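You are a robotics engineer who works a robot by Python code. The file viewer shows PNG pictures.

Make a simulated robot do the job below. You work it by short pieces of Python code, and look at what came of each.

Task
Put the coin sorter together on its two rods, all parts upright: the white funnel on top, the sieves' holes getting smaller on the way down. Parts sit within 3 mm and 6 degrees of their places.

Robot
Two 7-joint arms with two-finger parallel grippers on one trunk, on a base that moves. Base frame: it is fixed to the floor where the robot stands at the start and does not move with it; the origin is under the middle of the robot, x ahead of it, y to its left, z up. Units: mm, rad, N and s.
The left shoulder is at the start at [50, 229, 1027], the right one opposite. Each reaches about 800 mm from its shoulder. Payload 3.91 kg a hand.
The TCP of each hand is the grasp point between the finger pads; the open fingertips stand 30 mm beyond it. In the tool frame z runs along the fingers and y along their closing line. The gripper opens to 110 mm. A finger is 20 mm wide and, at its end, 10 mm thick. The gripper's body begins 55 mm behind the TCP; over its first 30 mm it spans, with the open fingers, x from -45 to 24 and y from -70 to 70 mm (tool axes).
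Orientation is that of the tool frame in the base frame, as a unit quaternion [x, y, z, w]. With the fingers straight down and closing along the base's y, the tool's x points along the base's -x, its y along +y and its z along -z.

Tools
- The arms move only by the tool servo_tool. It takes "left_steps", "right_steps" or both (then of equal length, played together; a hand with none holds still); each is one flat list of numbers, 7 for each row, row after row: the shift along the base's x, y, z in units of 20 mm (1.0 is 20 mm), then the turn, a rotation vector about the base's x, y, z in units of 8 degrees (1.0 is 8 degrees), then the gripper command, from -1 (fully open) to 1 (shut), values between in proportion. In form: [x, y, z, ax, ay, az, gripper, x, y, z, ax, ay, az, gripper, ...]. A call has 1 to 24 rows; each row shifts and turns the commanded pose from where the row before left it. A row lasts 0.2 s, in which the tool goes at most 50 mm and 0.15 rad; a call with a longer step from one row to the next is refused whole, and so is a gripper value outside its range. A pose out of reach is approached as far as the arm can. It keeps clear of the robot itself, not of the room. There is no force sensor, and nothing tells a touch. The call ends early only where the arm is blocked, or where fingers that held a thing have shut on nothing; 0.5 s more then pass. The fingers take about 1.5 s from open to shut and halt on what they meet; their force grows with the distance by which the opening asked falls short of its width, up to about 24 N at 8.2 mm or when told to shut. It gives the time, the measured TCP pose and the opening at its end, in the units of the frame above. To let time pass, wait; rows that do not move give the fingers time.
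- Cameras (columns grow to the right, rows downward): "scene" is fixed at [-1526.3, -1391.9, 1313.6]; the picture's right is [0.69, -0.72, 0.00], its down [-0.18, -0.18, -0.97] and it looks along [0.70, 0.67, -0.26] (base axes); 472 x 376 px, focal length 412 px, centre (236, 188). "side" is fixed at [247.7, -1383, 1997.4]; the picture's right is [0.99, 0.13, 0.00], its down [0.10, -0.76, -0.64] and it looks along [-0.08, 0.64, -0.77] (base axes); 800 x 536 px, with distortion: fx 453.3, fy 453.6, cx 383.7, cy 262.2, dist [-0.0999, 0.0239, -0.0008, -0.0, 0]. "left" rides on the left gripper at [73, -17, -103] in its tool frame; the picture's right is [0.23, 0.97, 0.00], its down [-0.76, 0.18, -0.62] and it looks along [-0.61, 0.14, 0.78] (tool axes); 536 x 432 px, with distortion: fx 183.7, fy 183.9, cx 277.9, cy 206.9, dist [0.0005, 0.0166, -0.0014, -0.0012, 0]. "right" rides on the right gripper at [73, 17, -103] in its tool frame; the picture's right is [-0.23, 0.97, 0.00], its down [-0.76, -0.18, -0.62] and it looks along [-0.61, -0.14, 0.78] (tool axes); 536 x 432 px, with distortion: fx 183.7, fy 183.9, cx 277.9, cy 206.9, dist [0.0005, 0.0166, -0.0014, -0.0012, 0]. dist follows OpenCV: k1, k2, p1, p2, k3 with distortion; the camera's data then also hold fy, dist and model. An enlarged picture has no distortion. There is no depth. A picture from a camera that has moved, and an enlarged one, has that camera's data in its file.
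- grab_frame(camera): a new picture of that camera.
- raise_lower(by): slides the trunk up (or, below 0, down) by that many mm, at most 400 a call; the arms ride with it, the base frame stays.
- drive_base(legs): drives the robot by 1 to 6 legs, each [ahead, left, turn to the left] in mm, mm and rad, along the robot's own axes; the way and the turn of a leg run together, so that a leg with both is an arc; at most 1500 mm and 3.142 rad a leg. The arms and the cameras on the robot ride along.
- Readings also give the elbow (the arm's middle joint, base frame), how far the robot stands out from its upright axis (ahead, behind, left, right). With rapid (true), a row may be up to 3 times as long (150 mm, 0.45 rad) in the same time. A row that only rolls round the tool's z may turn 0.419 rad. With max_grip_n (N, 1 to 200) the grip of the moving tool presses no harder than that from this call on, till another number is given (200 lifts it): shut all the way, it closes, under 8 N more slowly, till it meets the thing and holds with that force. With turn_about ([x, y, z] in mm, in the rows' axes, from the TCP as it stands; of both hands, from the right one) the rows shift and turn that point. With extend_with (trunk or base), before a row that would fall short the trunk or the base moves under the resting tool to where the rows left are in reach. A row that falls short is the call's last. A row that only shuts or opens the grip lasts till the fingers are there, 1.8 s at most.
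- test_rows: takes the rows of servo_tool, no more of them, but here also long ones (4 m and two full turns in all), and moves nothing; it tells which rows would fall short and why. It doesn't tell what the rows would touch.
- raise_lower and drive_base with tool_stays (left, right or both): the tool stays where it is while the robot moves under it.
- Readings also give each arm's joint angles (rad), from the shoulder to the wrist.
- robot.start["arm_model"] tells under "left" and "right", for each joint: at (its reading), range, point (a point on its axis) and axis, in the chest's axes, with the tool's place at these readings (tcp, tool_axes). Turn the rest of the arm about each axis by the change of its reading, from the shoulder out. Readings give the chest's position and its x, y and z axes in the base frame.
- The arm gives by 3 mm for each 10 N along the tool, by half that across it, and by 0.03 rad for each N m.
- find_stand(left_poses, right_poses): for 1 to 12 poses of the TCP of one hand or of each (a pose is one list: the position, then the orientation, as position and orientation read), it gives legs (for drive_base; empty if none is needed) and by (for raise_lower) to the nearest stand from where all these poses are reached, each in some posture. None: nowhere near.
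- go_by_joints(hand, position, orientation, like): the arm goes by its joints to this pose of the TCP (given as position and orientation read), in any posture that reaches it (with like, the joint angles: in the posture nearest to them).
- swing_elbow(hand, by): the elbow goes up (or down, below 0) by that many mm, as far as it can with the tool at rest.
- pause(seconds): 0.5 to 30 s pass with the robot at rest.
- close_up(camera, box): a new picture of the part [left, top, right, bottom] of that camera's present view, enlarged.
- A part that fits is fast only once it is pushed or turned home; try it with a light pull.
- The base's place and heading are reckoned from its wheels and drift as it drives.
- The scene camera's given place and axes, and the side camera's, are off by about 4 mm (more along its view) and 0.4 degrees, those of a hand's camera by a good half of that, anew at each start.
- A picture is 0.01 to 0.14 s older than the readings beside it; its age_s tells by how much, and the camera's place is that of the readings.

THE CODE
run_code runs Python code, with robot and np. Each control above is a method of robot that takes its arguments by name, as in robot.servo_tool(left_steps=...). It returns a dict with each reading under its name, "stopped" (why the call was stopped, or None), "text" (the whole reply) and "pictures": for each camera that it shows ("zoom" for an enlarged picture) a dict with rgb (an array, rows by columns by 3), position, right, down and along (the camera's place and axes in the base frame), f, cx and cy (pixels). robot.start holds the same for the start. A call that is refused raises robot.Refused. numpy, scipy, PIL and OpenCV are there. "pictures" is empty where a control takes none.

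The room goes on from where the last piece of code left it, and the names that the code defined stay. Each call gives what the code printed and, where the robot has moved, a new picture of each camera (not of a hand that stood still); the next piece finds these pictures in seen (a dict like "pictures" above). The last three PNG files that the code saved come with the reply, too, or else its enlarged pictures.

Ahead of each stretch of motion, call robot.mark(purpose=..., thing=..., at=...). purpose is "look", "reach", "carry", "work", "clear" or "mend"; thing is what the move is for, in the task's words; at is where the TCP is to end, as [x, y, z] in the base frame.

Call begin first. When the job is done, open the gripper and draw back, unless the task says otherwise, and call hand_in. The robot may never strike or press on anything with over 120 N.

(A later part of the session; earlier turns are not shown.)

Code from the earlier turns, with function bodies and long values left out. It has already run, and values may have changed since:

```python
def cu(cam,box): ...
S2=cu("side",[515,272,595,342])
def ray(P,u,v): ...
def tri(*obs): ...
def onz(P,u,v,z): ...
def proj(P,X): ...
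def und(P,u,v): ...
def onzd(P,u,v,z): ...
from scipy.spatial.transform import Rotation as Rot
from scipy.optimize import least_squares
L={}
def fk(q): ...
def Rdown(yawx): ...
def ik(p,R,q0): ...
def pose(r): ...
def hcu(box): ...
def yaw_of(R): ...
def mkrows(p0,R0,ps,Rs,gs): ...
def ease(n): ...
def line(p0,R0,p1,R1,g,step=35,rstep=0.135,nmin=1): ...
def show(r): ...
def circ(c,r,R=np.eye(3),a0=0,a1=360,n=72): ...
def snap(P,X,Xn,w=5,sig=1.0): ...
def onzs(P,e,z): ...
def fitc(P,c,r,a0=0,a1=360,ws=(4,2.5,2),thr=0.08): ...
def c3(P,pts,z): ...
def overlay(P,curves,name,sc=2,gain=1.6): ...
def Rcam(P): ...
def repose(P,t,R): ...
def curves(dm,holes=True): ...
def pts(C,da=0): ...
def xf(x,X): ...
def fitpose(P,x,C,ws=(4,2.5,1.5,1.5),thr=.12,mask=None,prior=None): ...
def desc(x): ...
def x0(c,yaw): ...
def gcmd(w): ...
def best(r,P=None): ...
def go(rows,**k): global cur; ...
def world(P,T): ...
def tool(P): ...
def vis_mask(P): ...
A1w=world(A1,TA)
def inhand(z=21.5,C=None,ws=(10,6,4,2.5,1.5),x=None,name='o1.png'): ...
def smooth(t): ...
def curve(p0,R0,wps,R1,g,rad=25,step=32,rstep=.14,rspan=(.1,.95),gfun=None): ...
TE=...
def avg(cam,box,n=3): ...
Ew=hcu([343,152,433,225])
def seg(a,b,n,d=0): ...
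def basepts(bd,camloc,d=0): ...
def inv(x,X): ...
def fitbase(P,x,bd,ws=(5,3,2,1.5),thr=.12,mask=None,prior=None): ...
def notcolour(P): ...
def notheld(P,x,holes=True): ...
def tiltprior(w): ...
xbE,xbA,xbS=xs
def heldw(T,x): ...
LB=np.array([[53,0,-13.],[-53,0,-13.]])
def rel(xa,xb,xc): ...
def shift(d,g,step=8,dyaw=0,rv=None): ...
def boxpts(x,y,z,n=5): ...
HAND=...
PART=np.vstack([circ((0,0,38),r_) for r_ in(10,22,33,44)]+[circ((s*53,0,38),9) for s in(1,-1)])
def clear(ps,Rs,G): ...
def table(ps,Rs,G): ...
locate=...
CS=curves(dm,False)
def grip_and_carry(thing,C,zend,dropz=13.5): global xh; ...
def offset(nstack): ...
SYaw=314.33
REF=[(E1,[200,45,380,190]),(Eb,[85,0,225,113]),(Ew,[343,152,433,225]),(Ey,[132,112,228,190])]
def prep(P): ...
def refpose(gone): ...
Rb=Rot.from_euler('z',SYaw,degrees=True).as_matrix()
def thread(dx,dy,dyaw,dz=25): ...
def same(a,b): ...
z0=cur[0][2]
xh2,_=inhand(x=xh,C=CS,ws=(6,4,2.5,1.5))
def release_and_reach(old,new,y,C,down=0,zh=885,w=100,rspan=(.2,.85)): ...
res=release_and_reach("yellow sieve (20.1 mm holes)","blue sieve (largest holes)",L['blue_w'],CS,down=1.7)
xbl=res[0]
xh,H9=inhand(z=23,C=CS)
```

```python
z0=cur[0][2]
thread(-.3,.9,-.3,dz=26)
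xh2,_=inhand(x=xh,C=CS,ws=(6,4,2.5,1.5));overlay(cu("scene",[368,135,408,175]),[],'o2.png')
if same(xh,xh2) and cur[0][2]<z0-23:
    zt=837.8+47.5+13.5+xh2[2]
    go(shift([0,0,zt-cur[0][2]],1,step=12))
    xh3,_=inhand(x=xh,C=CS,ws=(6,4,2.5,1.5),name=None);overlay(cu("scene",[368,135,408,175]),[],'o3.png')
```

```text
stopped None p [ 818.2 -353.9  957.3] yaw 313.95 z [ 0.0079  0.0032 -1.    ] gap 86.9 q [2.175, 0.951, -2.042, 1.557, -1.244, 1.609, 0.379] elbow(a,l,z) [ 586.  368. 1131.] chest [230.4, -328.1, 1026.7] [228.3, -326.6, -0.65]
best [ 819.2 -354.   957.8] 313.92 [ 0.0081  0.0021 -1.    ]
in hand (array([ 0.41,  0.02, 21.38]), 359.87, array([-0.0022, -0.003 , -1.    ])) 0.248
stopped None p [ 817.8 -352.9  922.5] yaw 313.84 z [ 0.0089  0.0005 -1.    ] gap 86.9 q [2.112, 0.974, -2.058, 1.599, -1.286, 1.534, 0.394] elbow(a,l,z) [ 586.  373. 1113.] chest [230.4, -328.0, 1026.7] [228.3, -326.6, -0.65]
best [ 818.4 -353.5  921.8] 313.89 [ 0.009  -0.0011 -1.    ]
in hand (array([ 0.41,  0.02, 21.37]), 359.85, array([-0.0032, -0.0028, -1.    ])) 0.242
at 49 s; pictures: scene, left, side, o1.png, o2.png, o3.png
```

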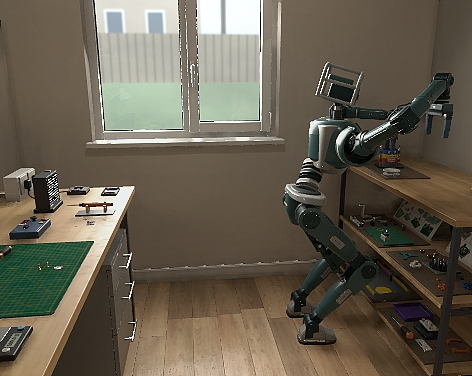

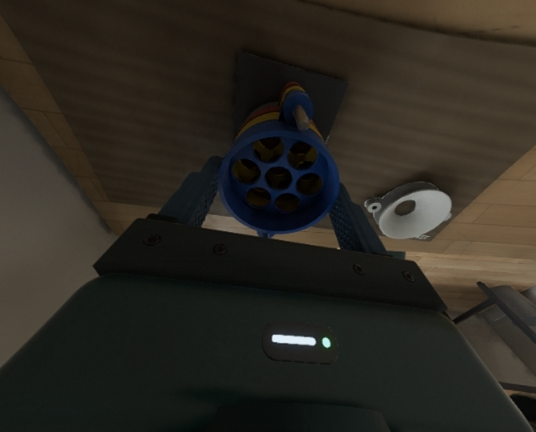

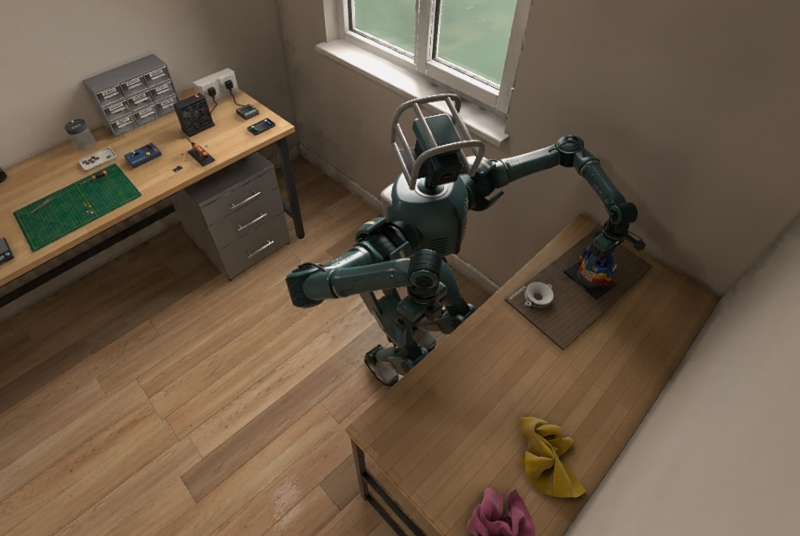

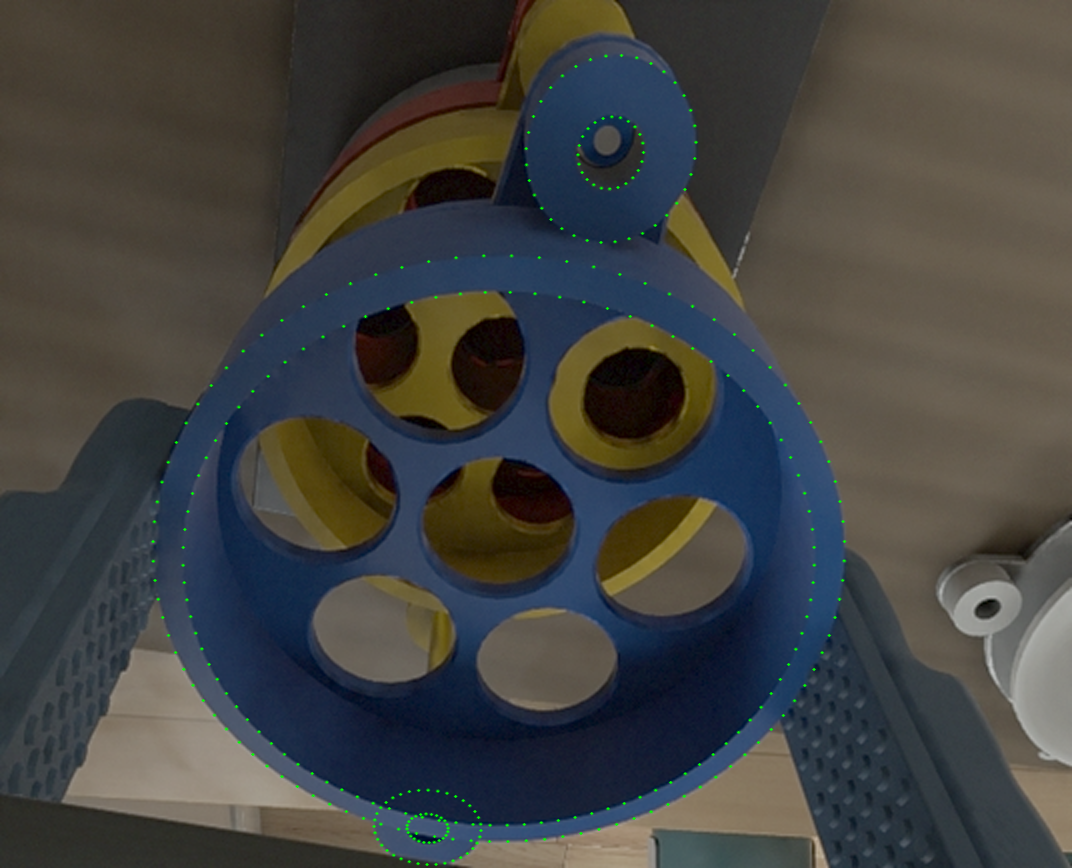

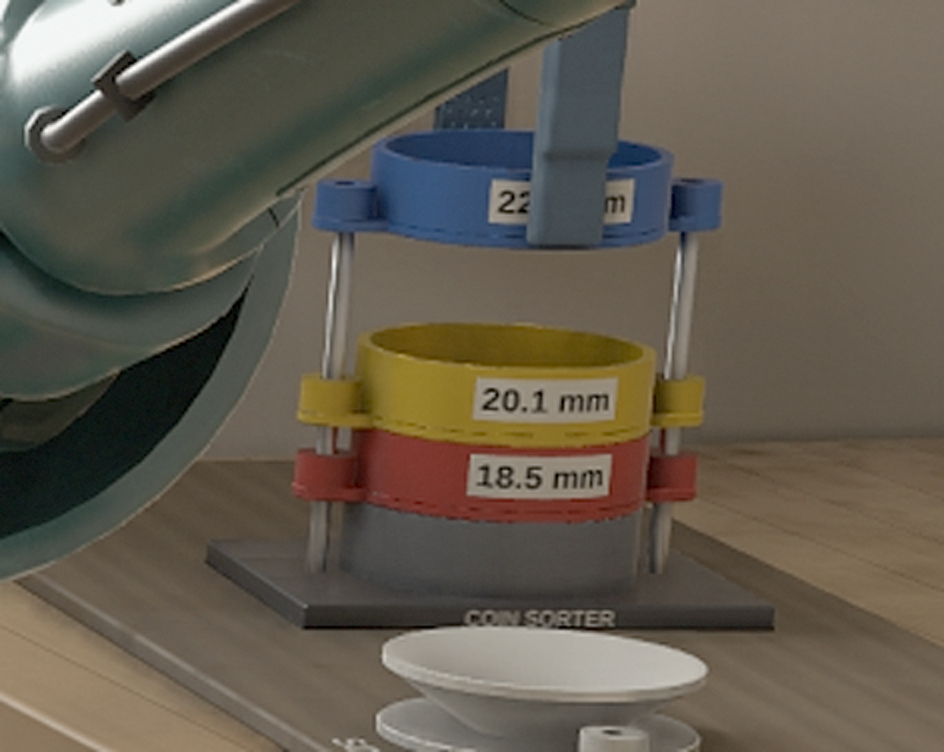

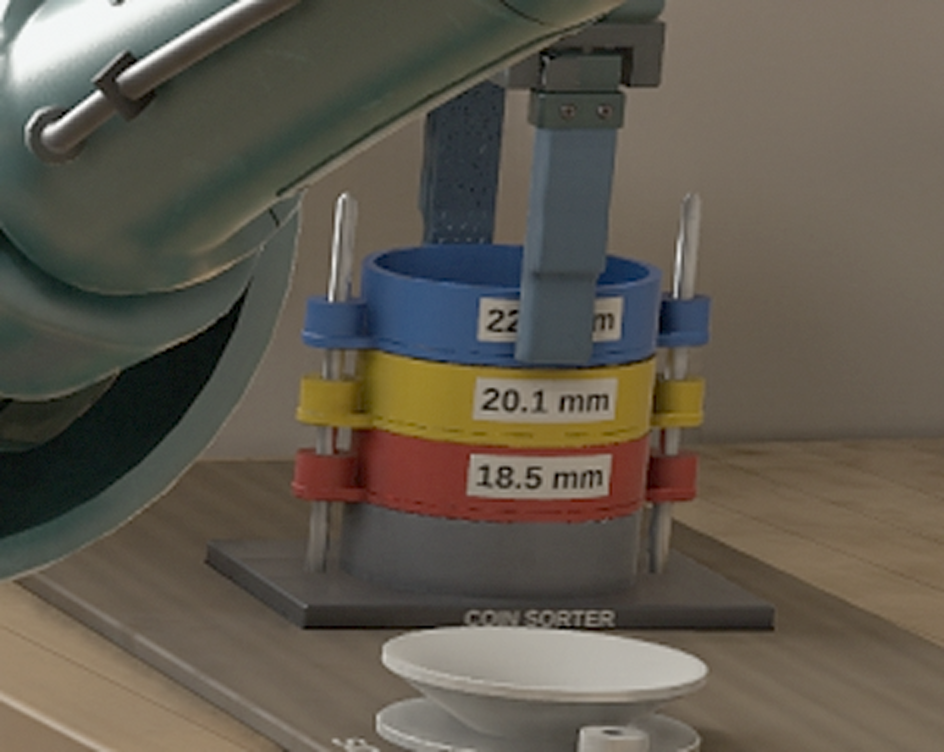

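```python
def fcurves(d):
    Rt,Ht,rt,ht=d
    return [((0,0,Ht),Rt,96),((0,0,ht),rt,36),((53,0,0),3.48,24),((53,0,0),9.02,36),((-53,0,0),3.48,24),((-53,0,0),9.02,36)]
a,b=onz(A1w,212,114,820),onz(A1w,397,184,820);d=b-a;xw=x0((a+b)/2,np.degrees(np.arctan2(d[1],d[0])));print(desc(xw))
for z in(826,828,830,832):print(c3(A1w,[(224,165),(410,125),(340,52),(290,244)],z))
for z in(806,808,810):print(c3(A1w,[(271,150),(331,137),(308,113),(293,174)],z))
fd=np.array([44,9,14,-11.5]);Wn=hcu([355,165,460,250])
vs=[A1w,world(Ew,TE),S2,world(Wn,cur)];xs=[xw,xw,x0(L['white'][0],L['white'][1]),xw]
for it in range(4):
    R_=[fitpose(P,x,fcurves(fd),ws=(10,6,4,2.5,2) if it==0 else (2,),prior=tiltprior(100)) for P,x in zip(vs,xs)];xs=[r_[0] for r_ in R_]
    def f(y):
        X=pts(fcurves(y[:4]));return np.concatenate([((proj(P,xf(y[4+6*i:10+6*i],X[k]))-e[k])*n[k]).sum(1) for i,(P,(_,_,(e,n,k))) in enumerate(zip(vs,R_))])
    s=least_squares(f,np.r_[fd,np.concatenate(xs)],loss='cauchy',f_scale=.5,x_scale='jac');fd=s.x[:4];xs=list(s.x[4:].reshape(-1,6))
print(fd.round(2),np.median(abs(s.fun)));[print(desc(x)) for x in xs]
CF=fcurves(fd);L['white_w']=xs[3]
overlay(vs[3],[xf(xs[3],pts(CF)),xf(xs[3],circ((0,0,-11.5),44))],'o1.png');overlay(vs[0],[xf(xs[0],pts(CF)),xf(xs[0],circ((0,0,-11.5),44))],'o2.png');overlay(cu("scene",[381,165,405,183]),[],'o3.png')
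```

```text
(array([ 640.7 , -461.35,  820.  ]), 47.71, array([0., 0., 1.]))
(array([ 642.34482423, -459.73168088,  826.        ]), np.float64(44.44384931198529))
(array([ 641.50311912, -460.27067462,  828.        ]), np.float64(44.218386573740176))
(array([ 640.66141401, -460.80966835,  830.        ]), np.float64(43.99292383549224))
(array([ 639.81970891, -461.34866209,  832.        ]), np.float64(43.767461097256685))
(array([ 642.28486133, -460.12438018,  806.        ]), np.float64(14.829081814137535))
(array([ 641.4840837 , -460.63545504,  808.        ]), np.float64(14.757486215558623))
(array([ 640.68330607, -461.1465299 ,  810.        ]), np.float64(14.68589061697984))
[ 44.03   9.93  14.68 -10.39] 0.01793175204415578
(array([ 640.27, -461.51,  820.95]), 47.78, array([-0.0003,  0.0039,  1.    ]))
(array([ 639.2 , -459.49,  820.77]), 47.75, array([-0.0003, -0.0017,  1.    ]))
(array([ 635.79, -477.85,  823.64]), 45.95, array([-0.0006, -0.0002,  1.    ]))
(array([ 638.51, -459.74,  820.23]), 47.66, array([ 0.0016, -0.0013,  1.    ]))
at 49 s; pictures: o1.png, o2.png, o3.png
```

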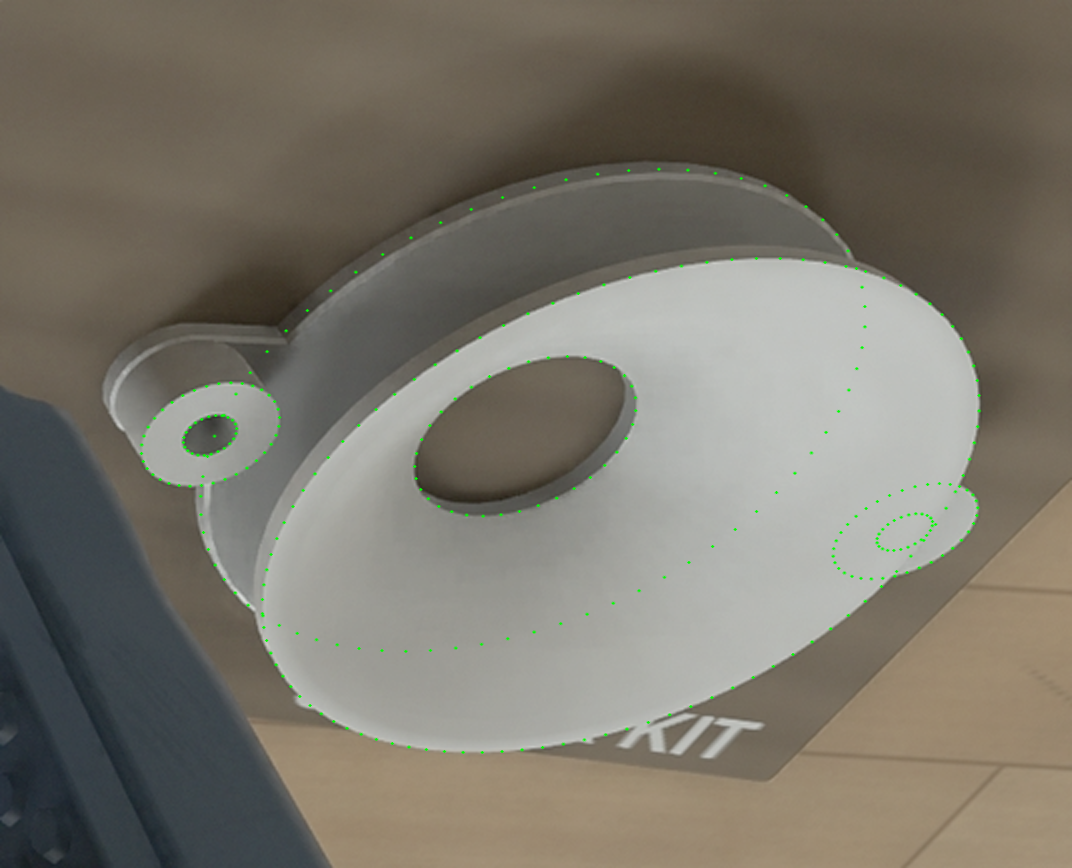

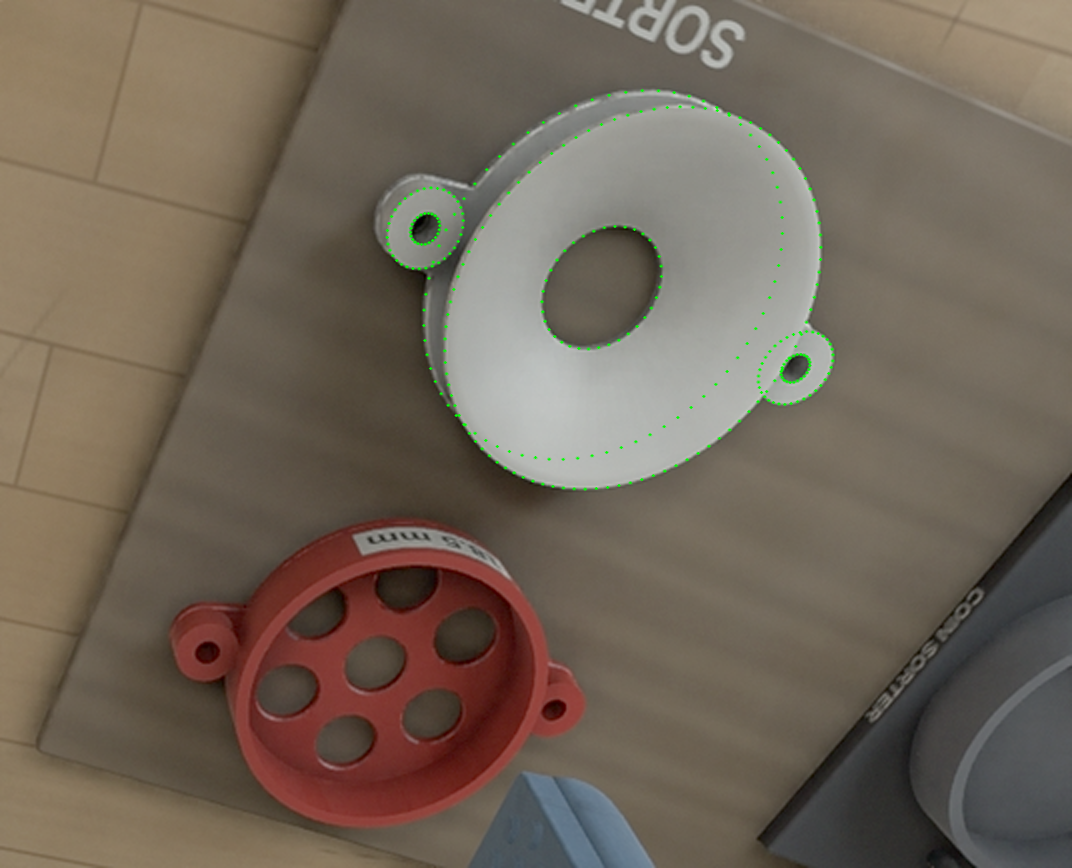

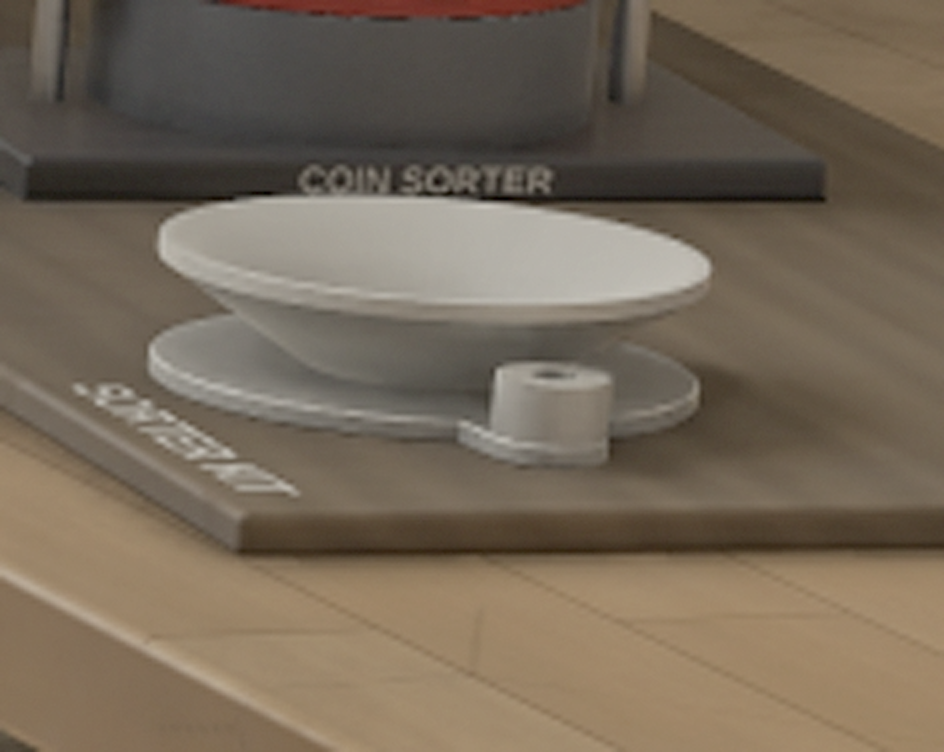

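```python
L['white_w']=x0([639.8,-460.3,820],47.72)
res=release_and_reach("blue sieve (largest holes)","white funnel",L['white_w'],CF,down=1.2,zh=878,rspan=(.15,.85))
overlay(cu("scene",[368,135,408,175]),[],'o3.png')
```

```text
stopped None p [ 818.9 -352.6  919.4] yaw 313.84 z [ 0.0081 -0.0013 -1.    ] gap 100.0 q [2.107, 0.974, -2.058, 1.599, -1.288, 1.531, 0.394] elbow(a,l,z) [ 586.  373. 1115.] chest [230.3, -327.9, 1026.7] [228.3, -326.6, -0.65]
best [ 819.5 -353.6  919.7] 313.88 [ 0.0069 -0.0009 -1.    ]
every row is in reach [ 41.  55.  55.  49.  44.  42.  37.  44.  60.  76.  95. 118. 141. 158. 161. 160. 159. 156. 155. 155.]
stopped None p [ 639.9 -458.5  877.5] yaw 227.8 z [ 0.0018  0.0008 -1.    ] gap 100.0 q [1.951, 0.702, -1.885, 1.981, -1.328, 1.407, -0.442] elbow(a,l,z) [ 652.  313. 1113.] chest [230.4, -327.9, 1027.0] [228.3, -326.6, -0.65]
best [ 639.9 -458.9  877.9] 227.85 [ 0.0015  0.0014 -1.    ]
located (array([ 641.16, -460.59,  819.91]), 47.69, array([ 0.0024, -0.    ,  1.    ])) 0.018
at 54 s; pictures: scene, left, side, o1.png, o3.png
```

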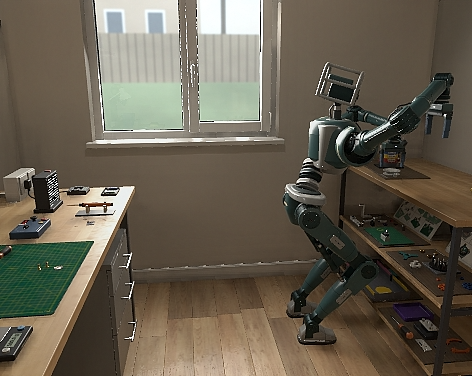

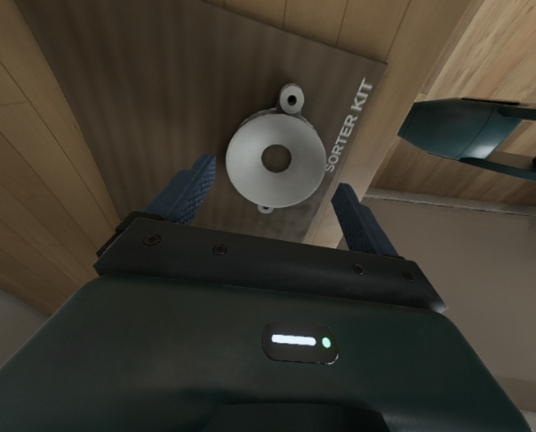

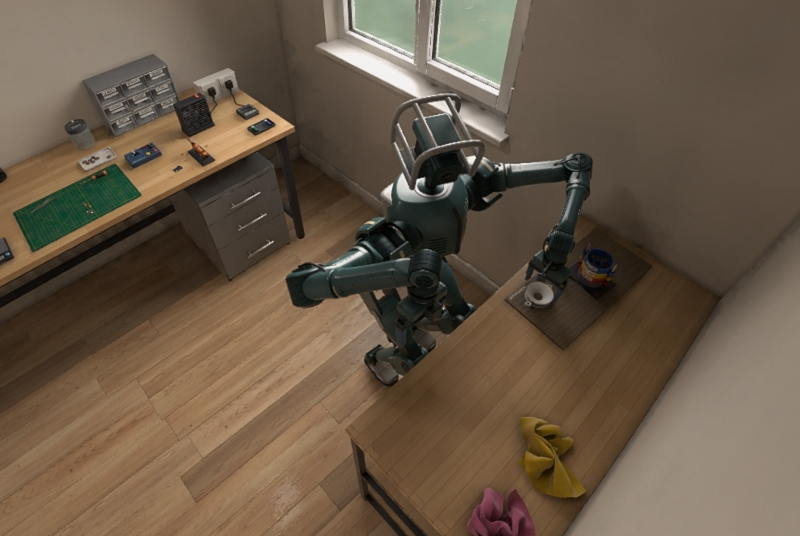

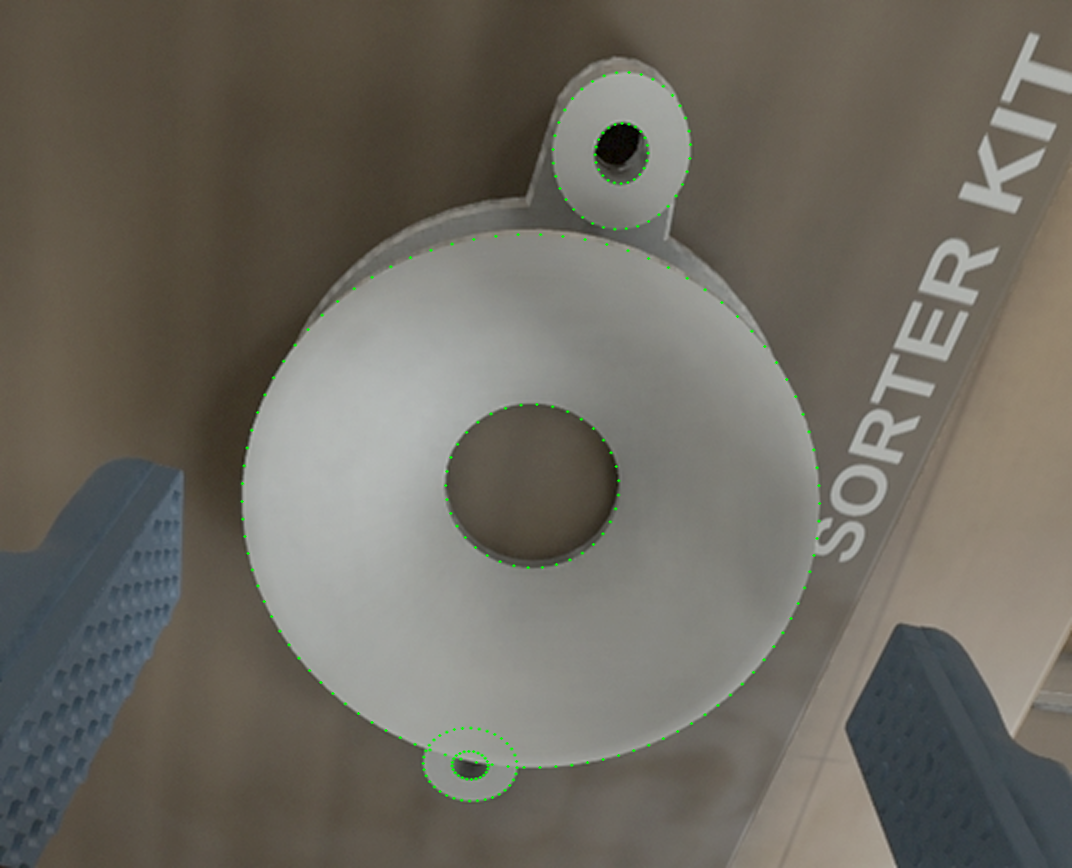

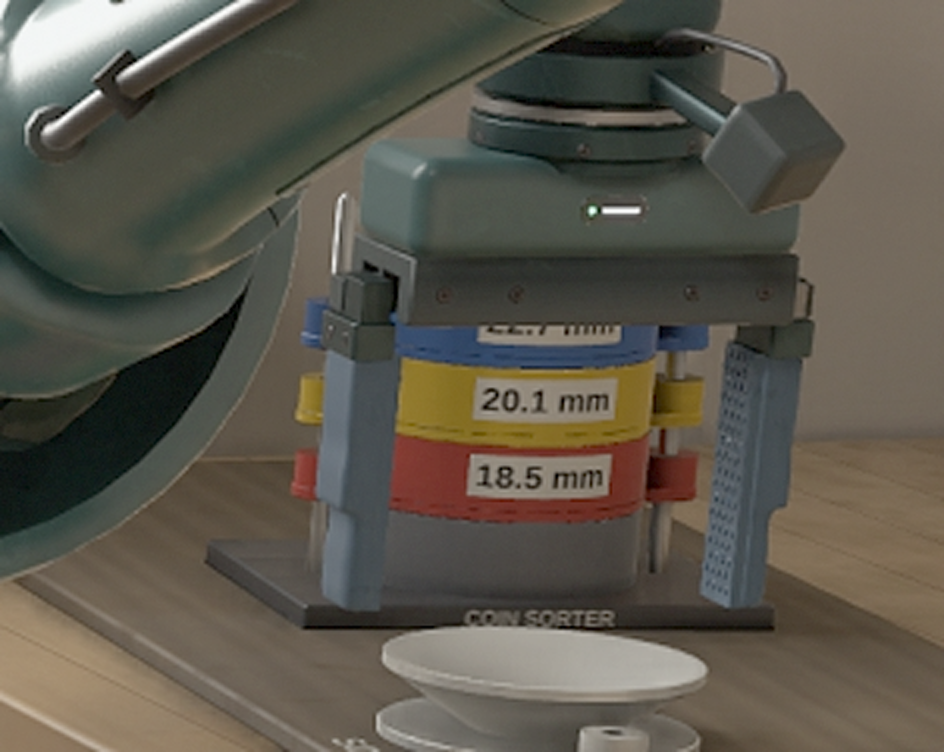

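```python
xw=res[0]
go(line(*cur,np.r_[xw[:2],xw[2]+19.2],Rdown(desc(xw)[1]+180),gcmd(100),step=11))
xh,H10=inhand(z=19,C=CF)
overlay(cu("scene",[378,162,408,185]),[],'o3.png')
```

```text
stopped None p [ 639.6 -460.6  839.1] yaw 227.8 z [ 0.0018  0.0008 -1.    ] gap 100.0 q [1.887, 0.681, -1.943, 1.979, -1.41, 1.326, -0.424] elbow(a,l,z) [ 663.  309. 1099.] chest [230.1, -328.3, 1028.0] [228.3, -326.6, -0.65]
best [ 640.1 -461.   838.8] 227.84 [ 0.0018  0.0024 -1.    ]
in hand (array([-1.21,  0.81, 18.84]), 0.11, array([-0.005 , -0.0007, -1.    ])) 0.085
at 56 s; pictures: scene, left, side, o1.png, o3.png
```

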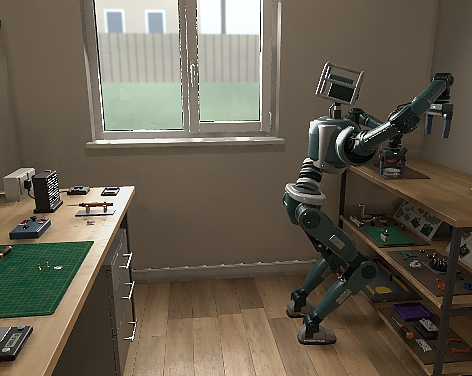

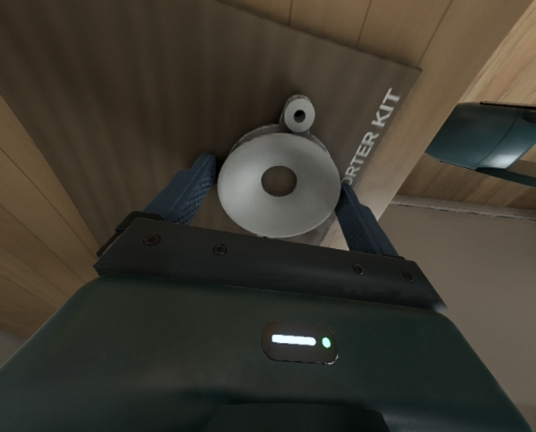

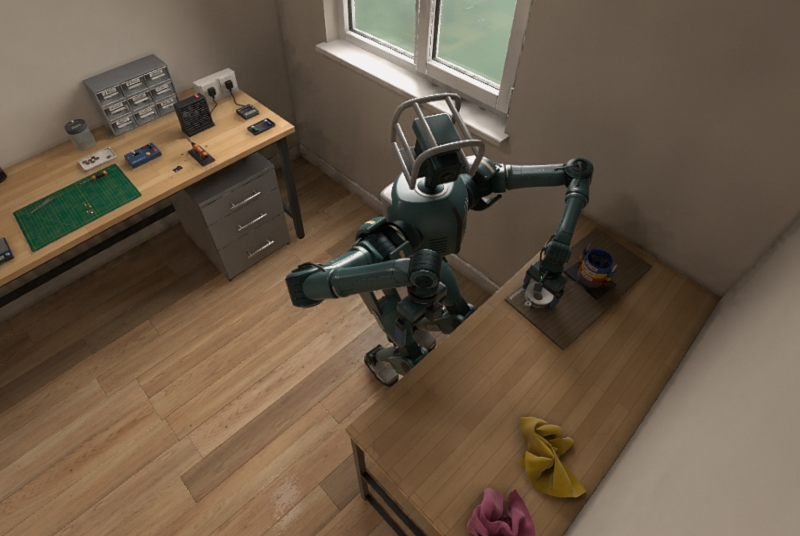

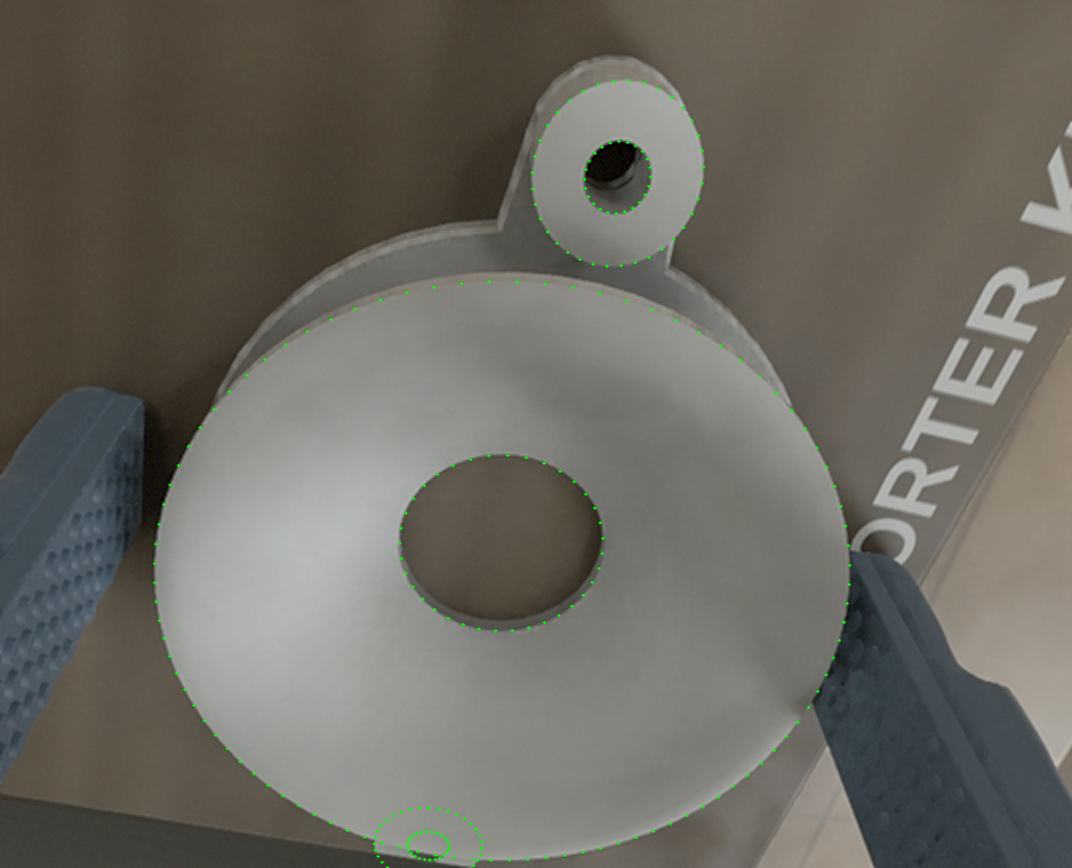

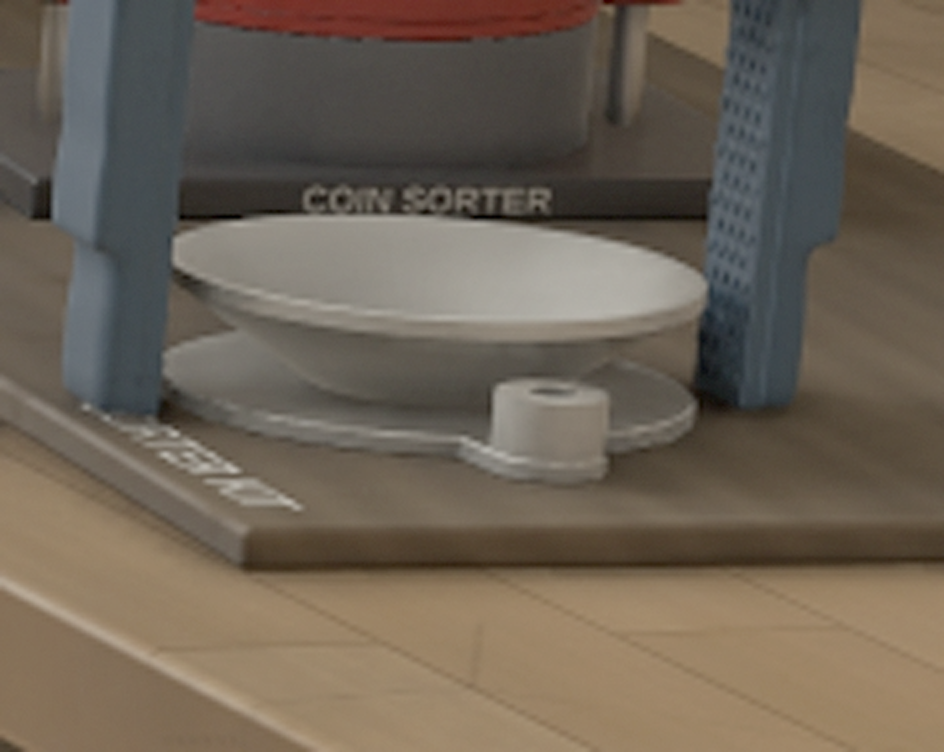

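```python
PART=PART-[0,0,5]
if grip_and_carry("white funnel",CF,942.):
    REF=REF[:3]
    Tv,o=refpose([L['yellow_w'],L['blue_w'],L['white_w'],xbE])
    xb,o2=offset(3)
    print('by readings',inv(xbE,xf(heldw(cur,xh),LB)).round(2))
```

```text
stopped None p [ 639.5 -460.7  839.2] yaw 227.8 z [ 0.0018  0.0008 -1.    ] gap 87.0 q [1.887, 0.681, -1.943, 1.979, -1.41, 1.326, -0.424] elbow(a,l,z) [ 663.  309. 1099.] chest [230.0, -328.2, 1028.0] [228.3, -326.6, -0.65]
best [ 640.  -461.1  838.9] 227.84 [ 0.0019  0.0023 -1.    ]
in hand (array([-1.29,  0.  , 18.69]), 0.15, array([-0.0032, -0.0011, -1.    ])) 0.221
every row is in reach [138. 138. 139. 139. 140. 141. 136. 124. 108.  86.  65.  47.  33.  19.  12.   8.  10.] [ 820.83435196 -355.2773868   980.18790697]
stopped None p [ 820.7 -354.6  979.6] yaw 314.36 z [-0.0003  0.0045 -1.    ] gap 87.0 q [2.187, 0.923, -2.018, 1.499, -1.22, 1.665, 0.363] elbow(a,l,z) [ 591.  361. 1136.] chest [228.3, -326.2, 1026.3] [228.3, -326.6, -0.65]
best [ 822.3 -356.   979.9] 314.34 [-0.0006  0.0048 -1.    ]
in hand (array([-1.32,  0.05, 18.71]), 0.11, array([-0.0029,  0.0004, -1.    ])) 0.243
n [6, 5, 15] res 0.092 pose [ 821.36 -353.33  980.96] 314.35 [ 0.0031 -0.0016 -1.    ]
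lug bottoms [[ 52.51   1.28 132.8 ]
 [-53.49   1.47 132.27]]
base (array([ 821.12, -355.45,  819.72]), 314.47, array([-0.0061,  0.    ,  1.    ])) 0.312
lug bottoms [[ 53.36   0.84 128.21]
 [-52.63   1.29 128.77]]
by readings [[ 54.85   0.14 131.38]
 [-51.15   0.35 131.61]]
at 60 s; pictures: scene, left, side, o1.png, o2.png, o3.png
```

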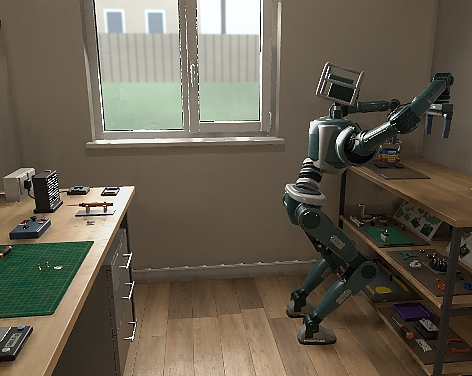

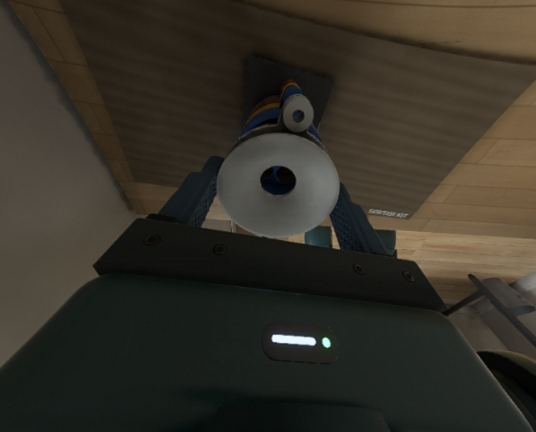

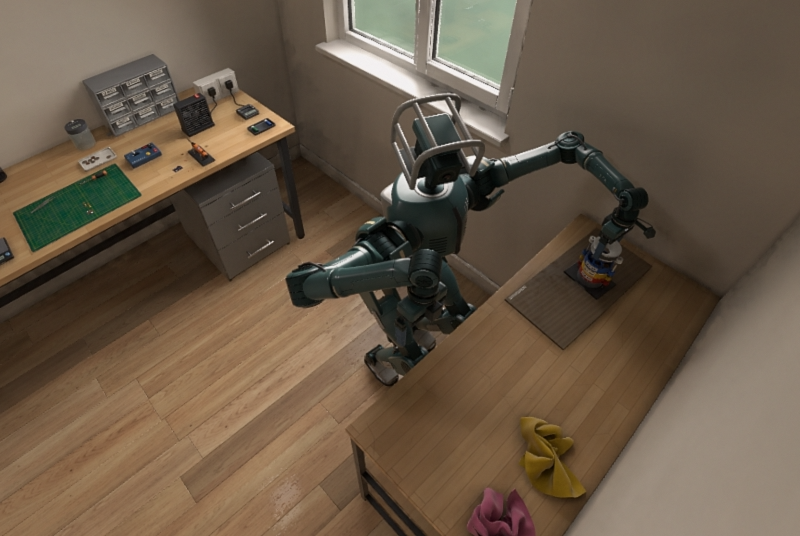

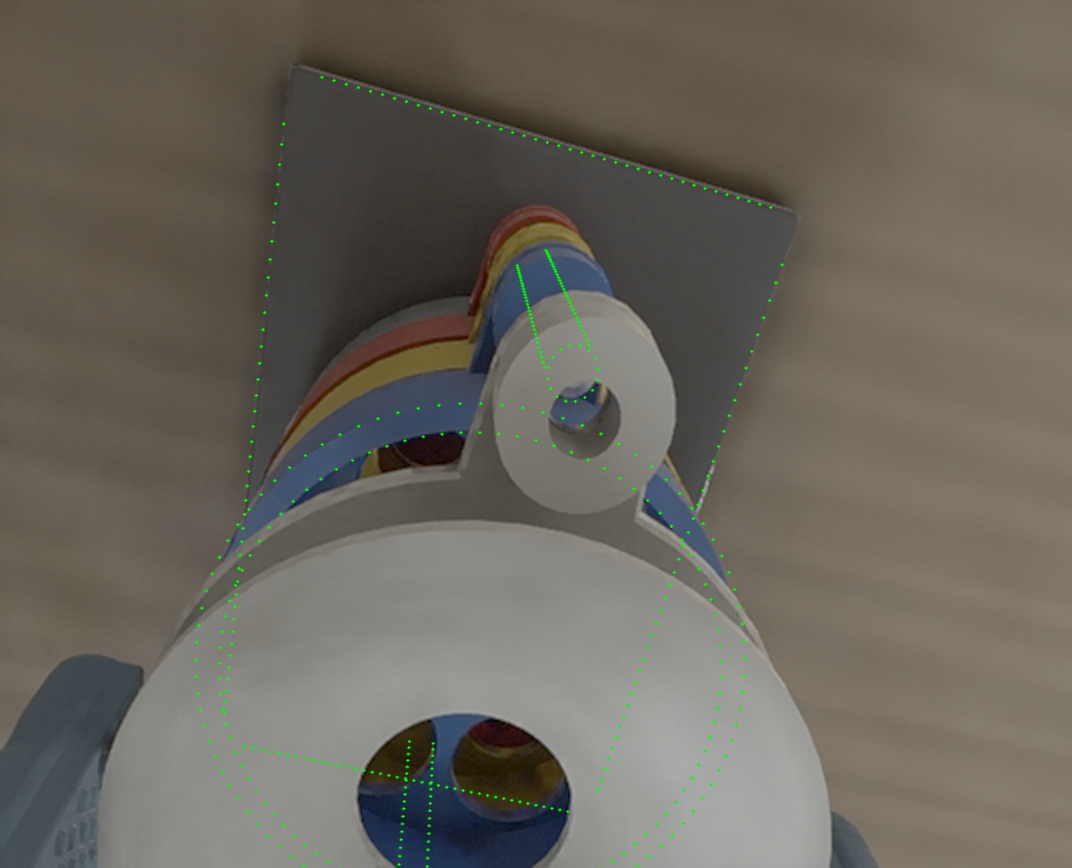

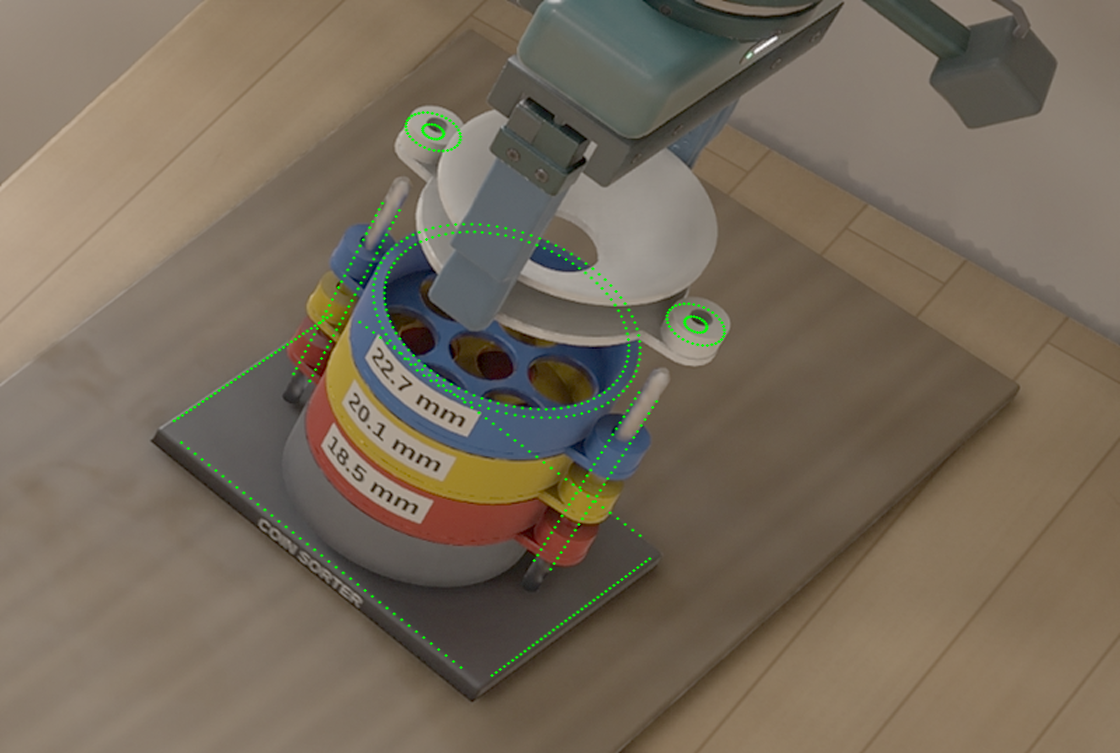

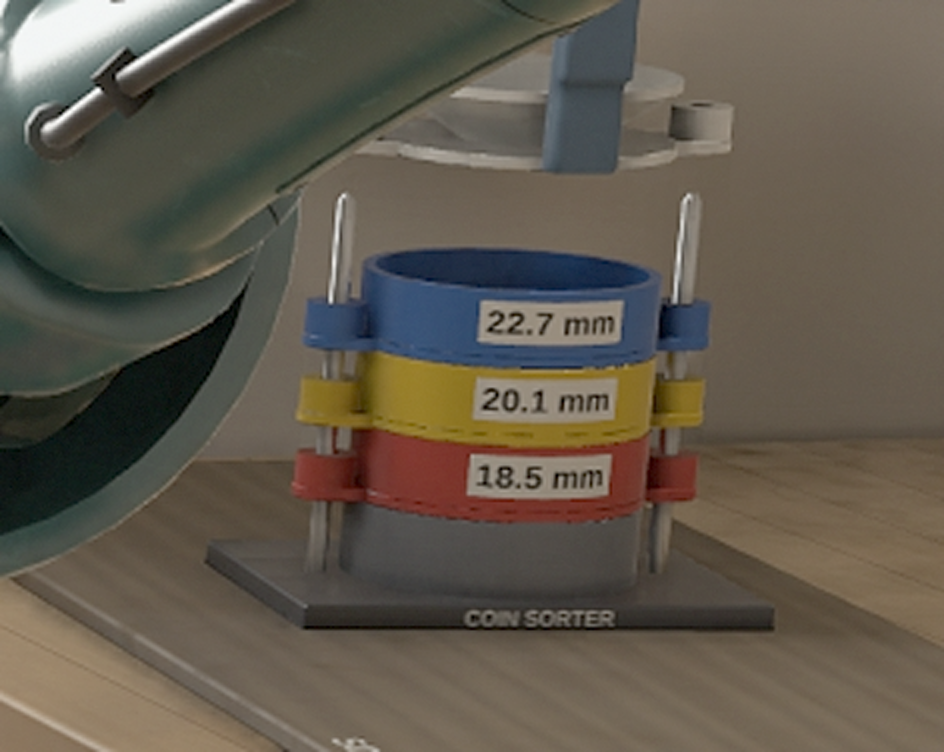

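```python
z0=cur[0][2]
thread(-.5,-.9,.15,dz=23)
xh2,_=inhand(x=xh,C=CF,ws=(6,4,2.5,1.5));overlay(cu("scene",[368,135,408,175]),[],'o2.png')
if same(xh,xh2) and cur[0][2]<z0-20:
    go(shift([0,0,941.2-cur[0][2]],1,step=7))
    xh3,_=inhand(x=xh,C=CF,ws=(6,4,2.5,1.5),name=None);overlay(cu("scene",[368,135,408,175]),[],'o3.png')
```

```text
stopped None p [ 819.  -357.2  956.9] yaw 314.46 z [ 0.0013  0.0082 -1.    ] gap 87.0 q [2.155, 0.942, -2.025, 1.541, -1.244, 1.62, 0.384] elbow(a,l,z) [ 588.  363. 1128.] chest [228.3, -326.1, 1026.2] [228.3, -326.6, -0.65]
best [ 819.9 -356.7  957.7] 314.5 [-0.0001  0.0081 -1.    ]
in hand (array([-1.13,  0.03, 18.69]), 0.12, array([-0.0255, -0.0002, -0.9997])) 0.236
at 62 s; pictures: scene, left, side, o1.png, o2.png
```

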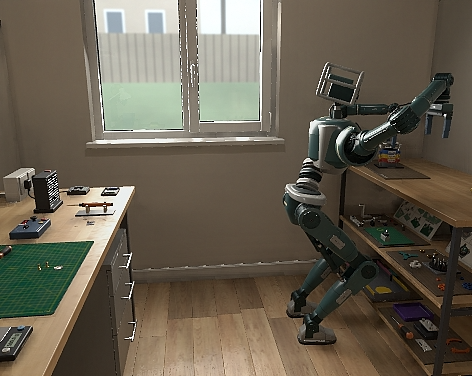

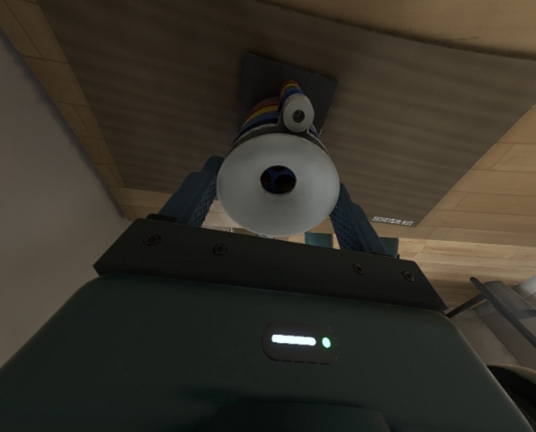

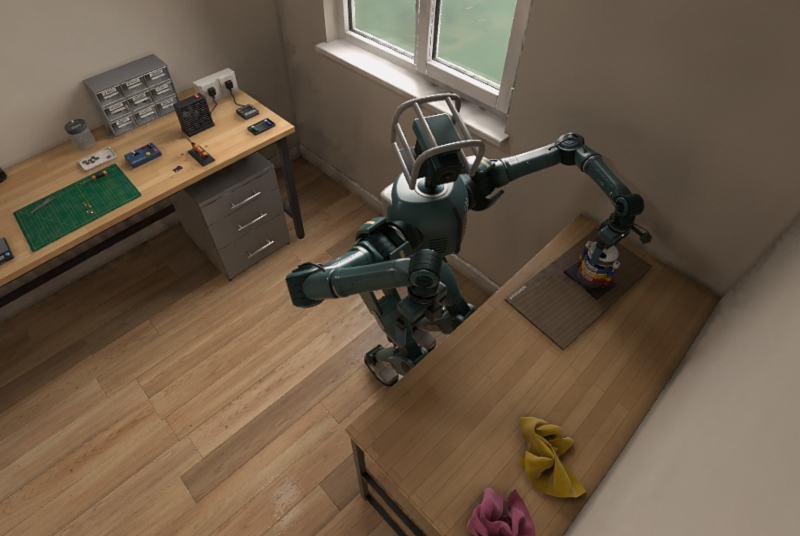

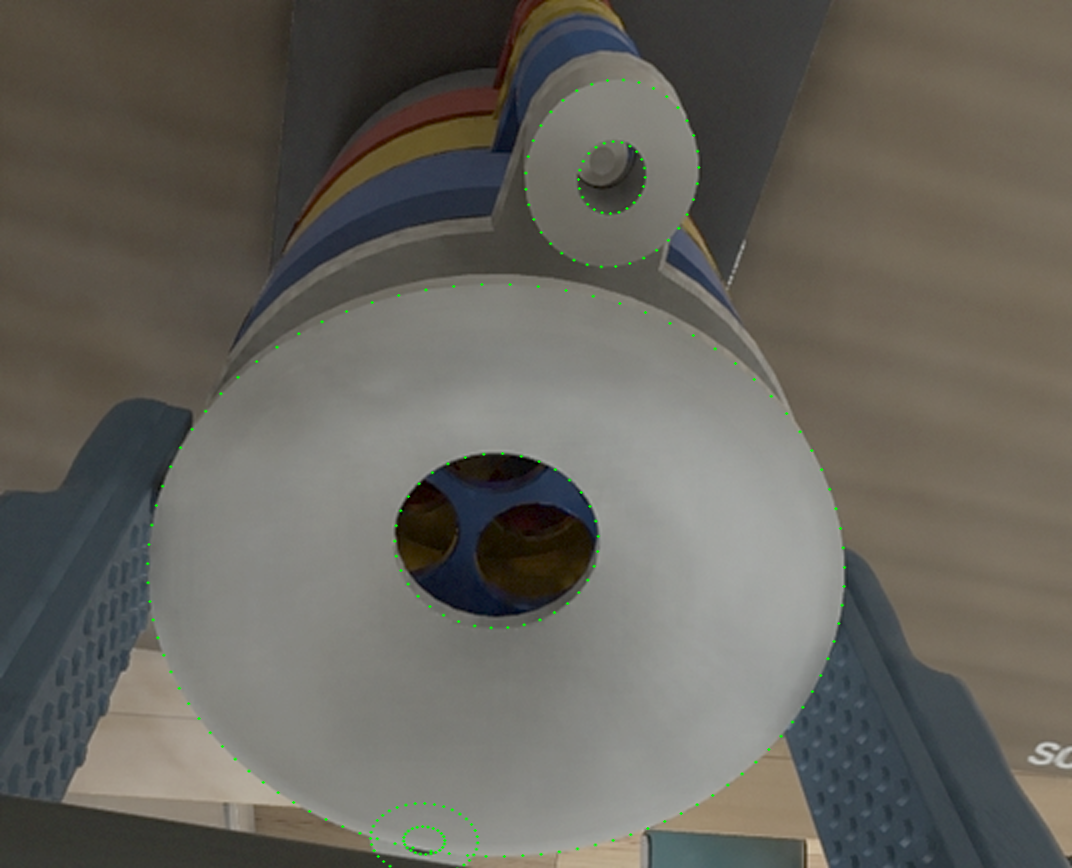

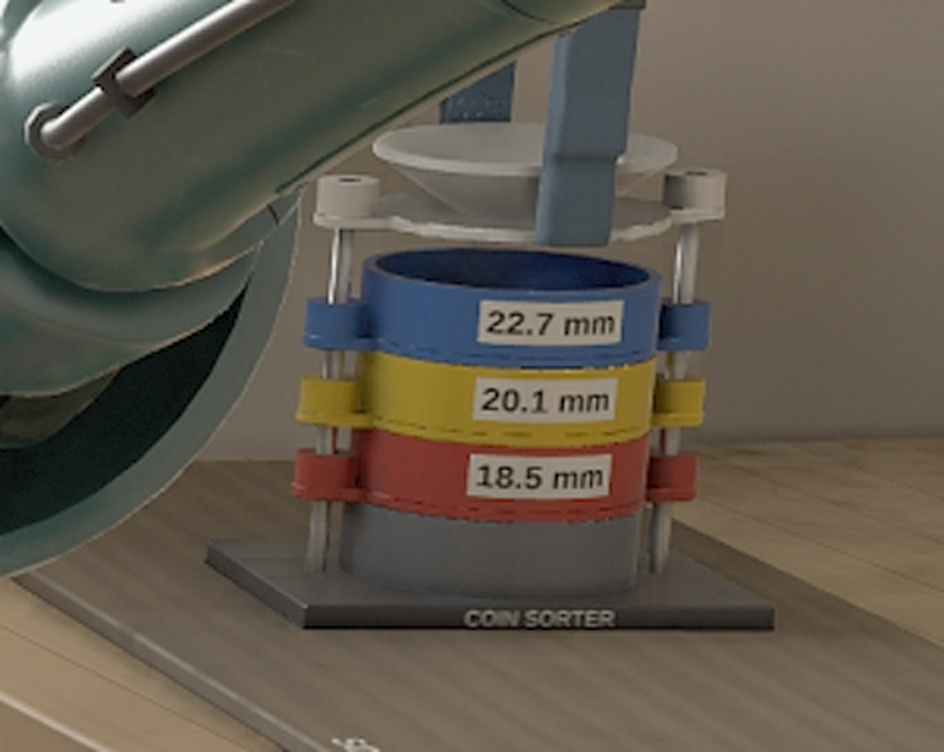

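```python
dz=cur[0][2]-941.6;c=Rb@np.array([.2,.5,0]);zs=-dz*ease(5)
go(mkrows(np.zeros(3),np.eye(3),[c+[0,0,z] for z in zs],[np.eye(3)]*5,[1]*5))
xh3,_=inhand(x=xh2,C=CF,ws=(8,6,4,2.5,1.5));overlay(cu("scene",[368,135,408,175]),[],'o3.png')
```

```text
stopped None p [ 820.1 -354.9  942.7] yaw 314.36 z [-0.0021  0.0052 -1.    ] gap 87.0 q [2.149, 0.944, -2.063, 1.552, -1.244, 1.576, 0.379] elbow(a,l,z) [ 590.  366. 1124.] chest [228.1, -326.2, 1026.2] [228.3, -326.6, -0.65]
best [ 820.8 -355.5  942.6] 314.31 [-0.0025  0.004  -1.    ]
in hand (array([-1.26,  0.04, 18.71]), 0.1, array([-0.0092, -0.0011, -1.    ])) 0.165
at 64 s; pictures: scene, left, side, o1.png, o3.png
```

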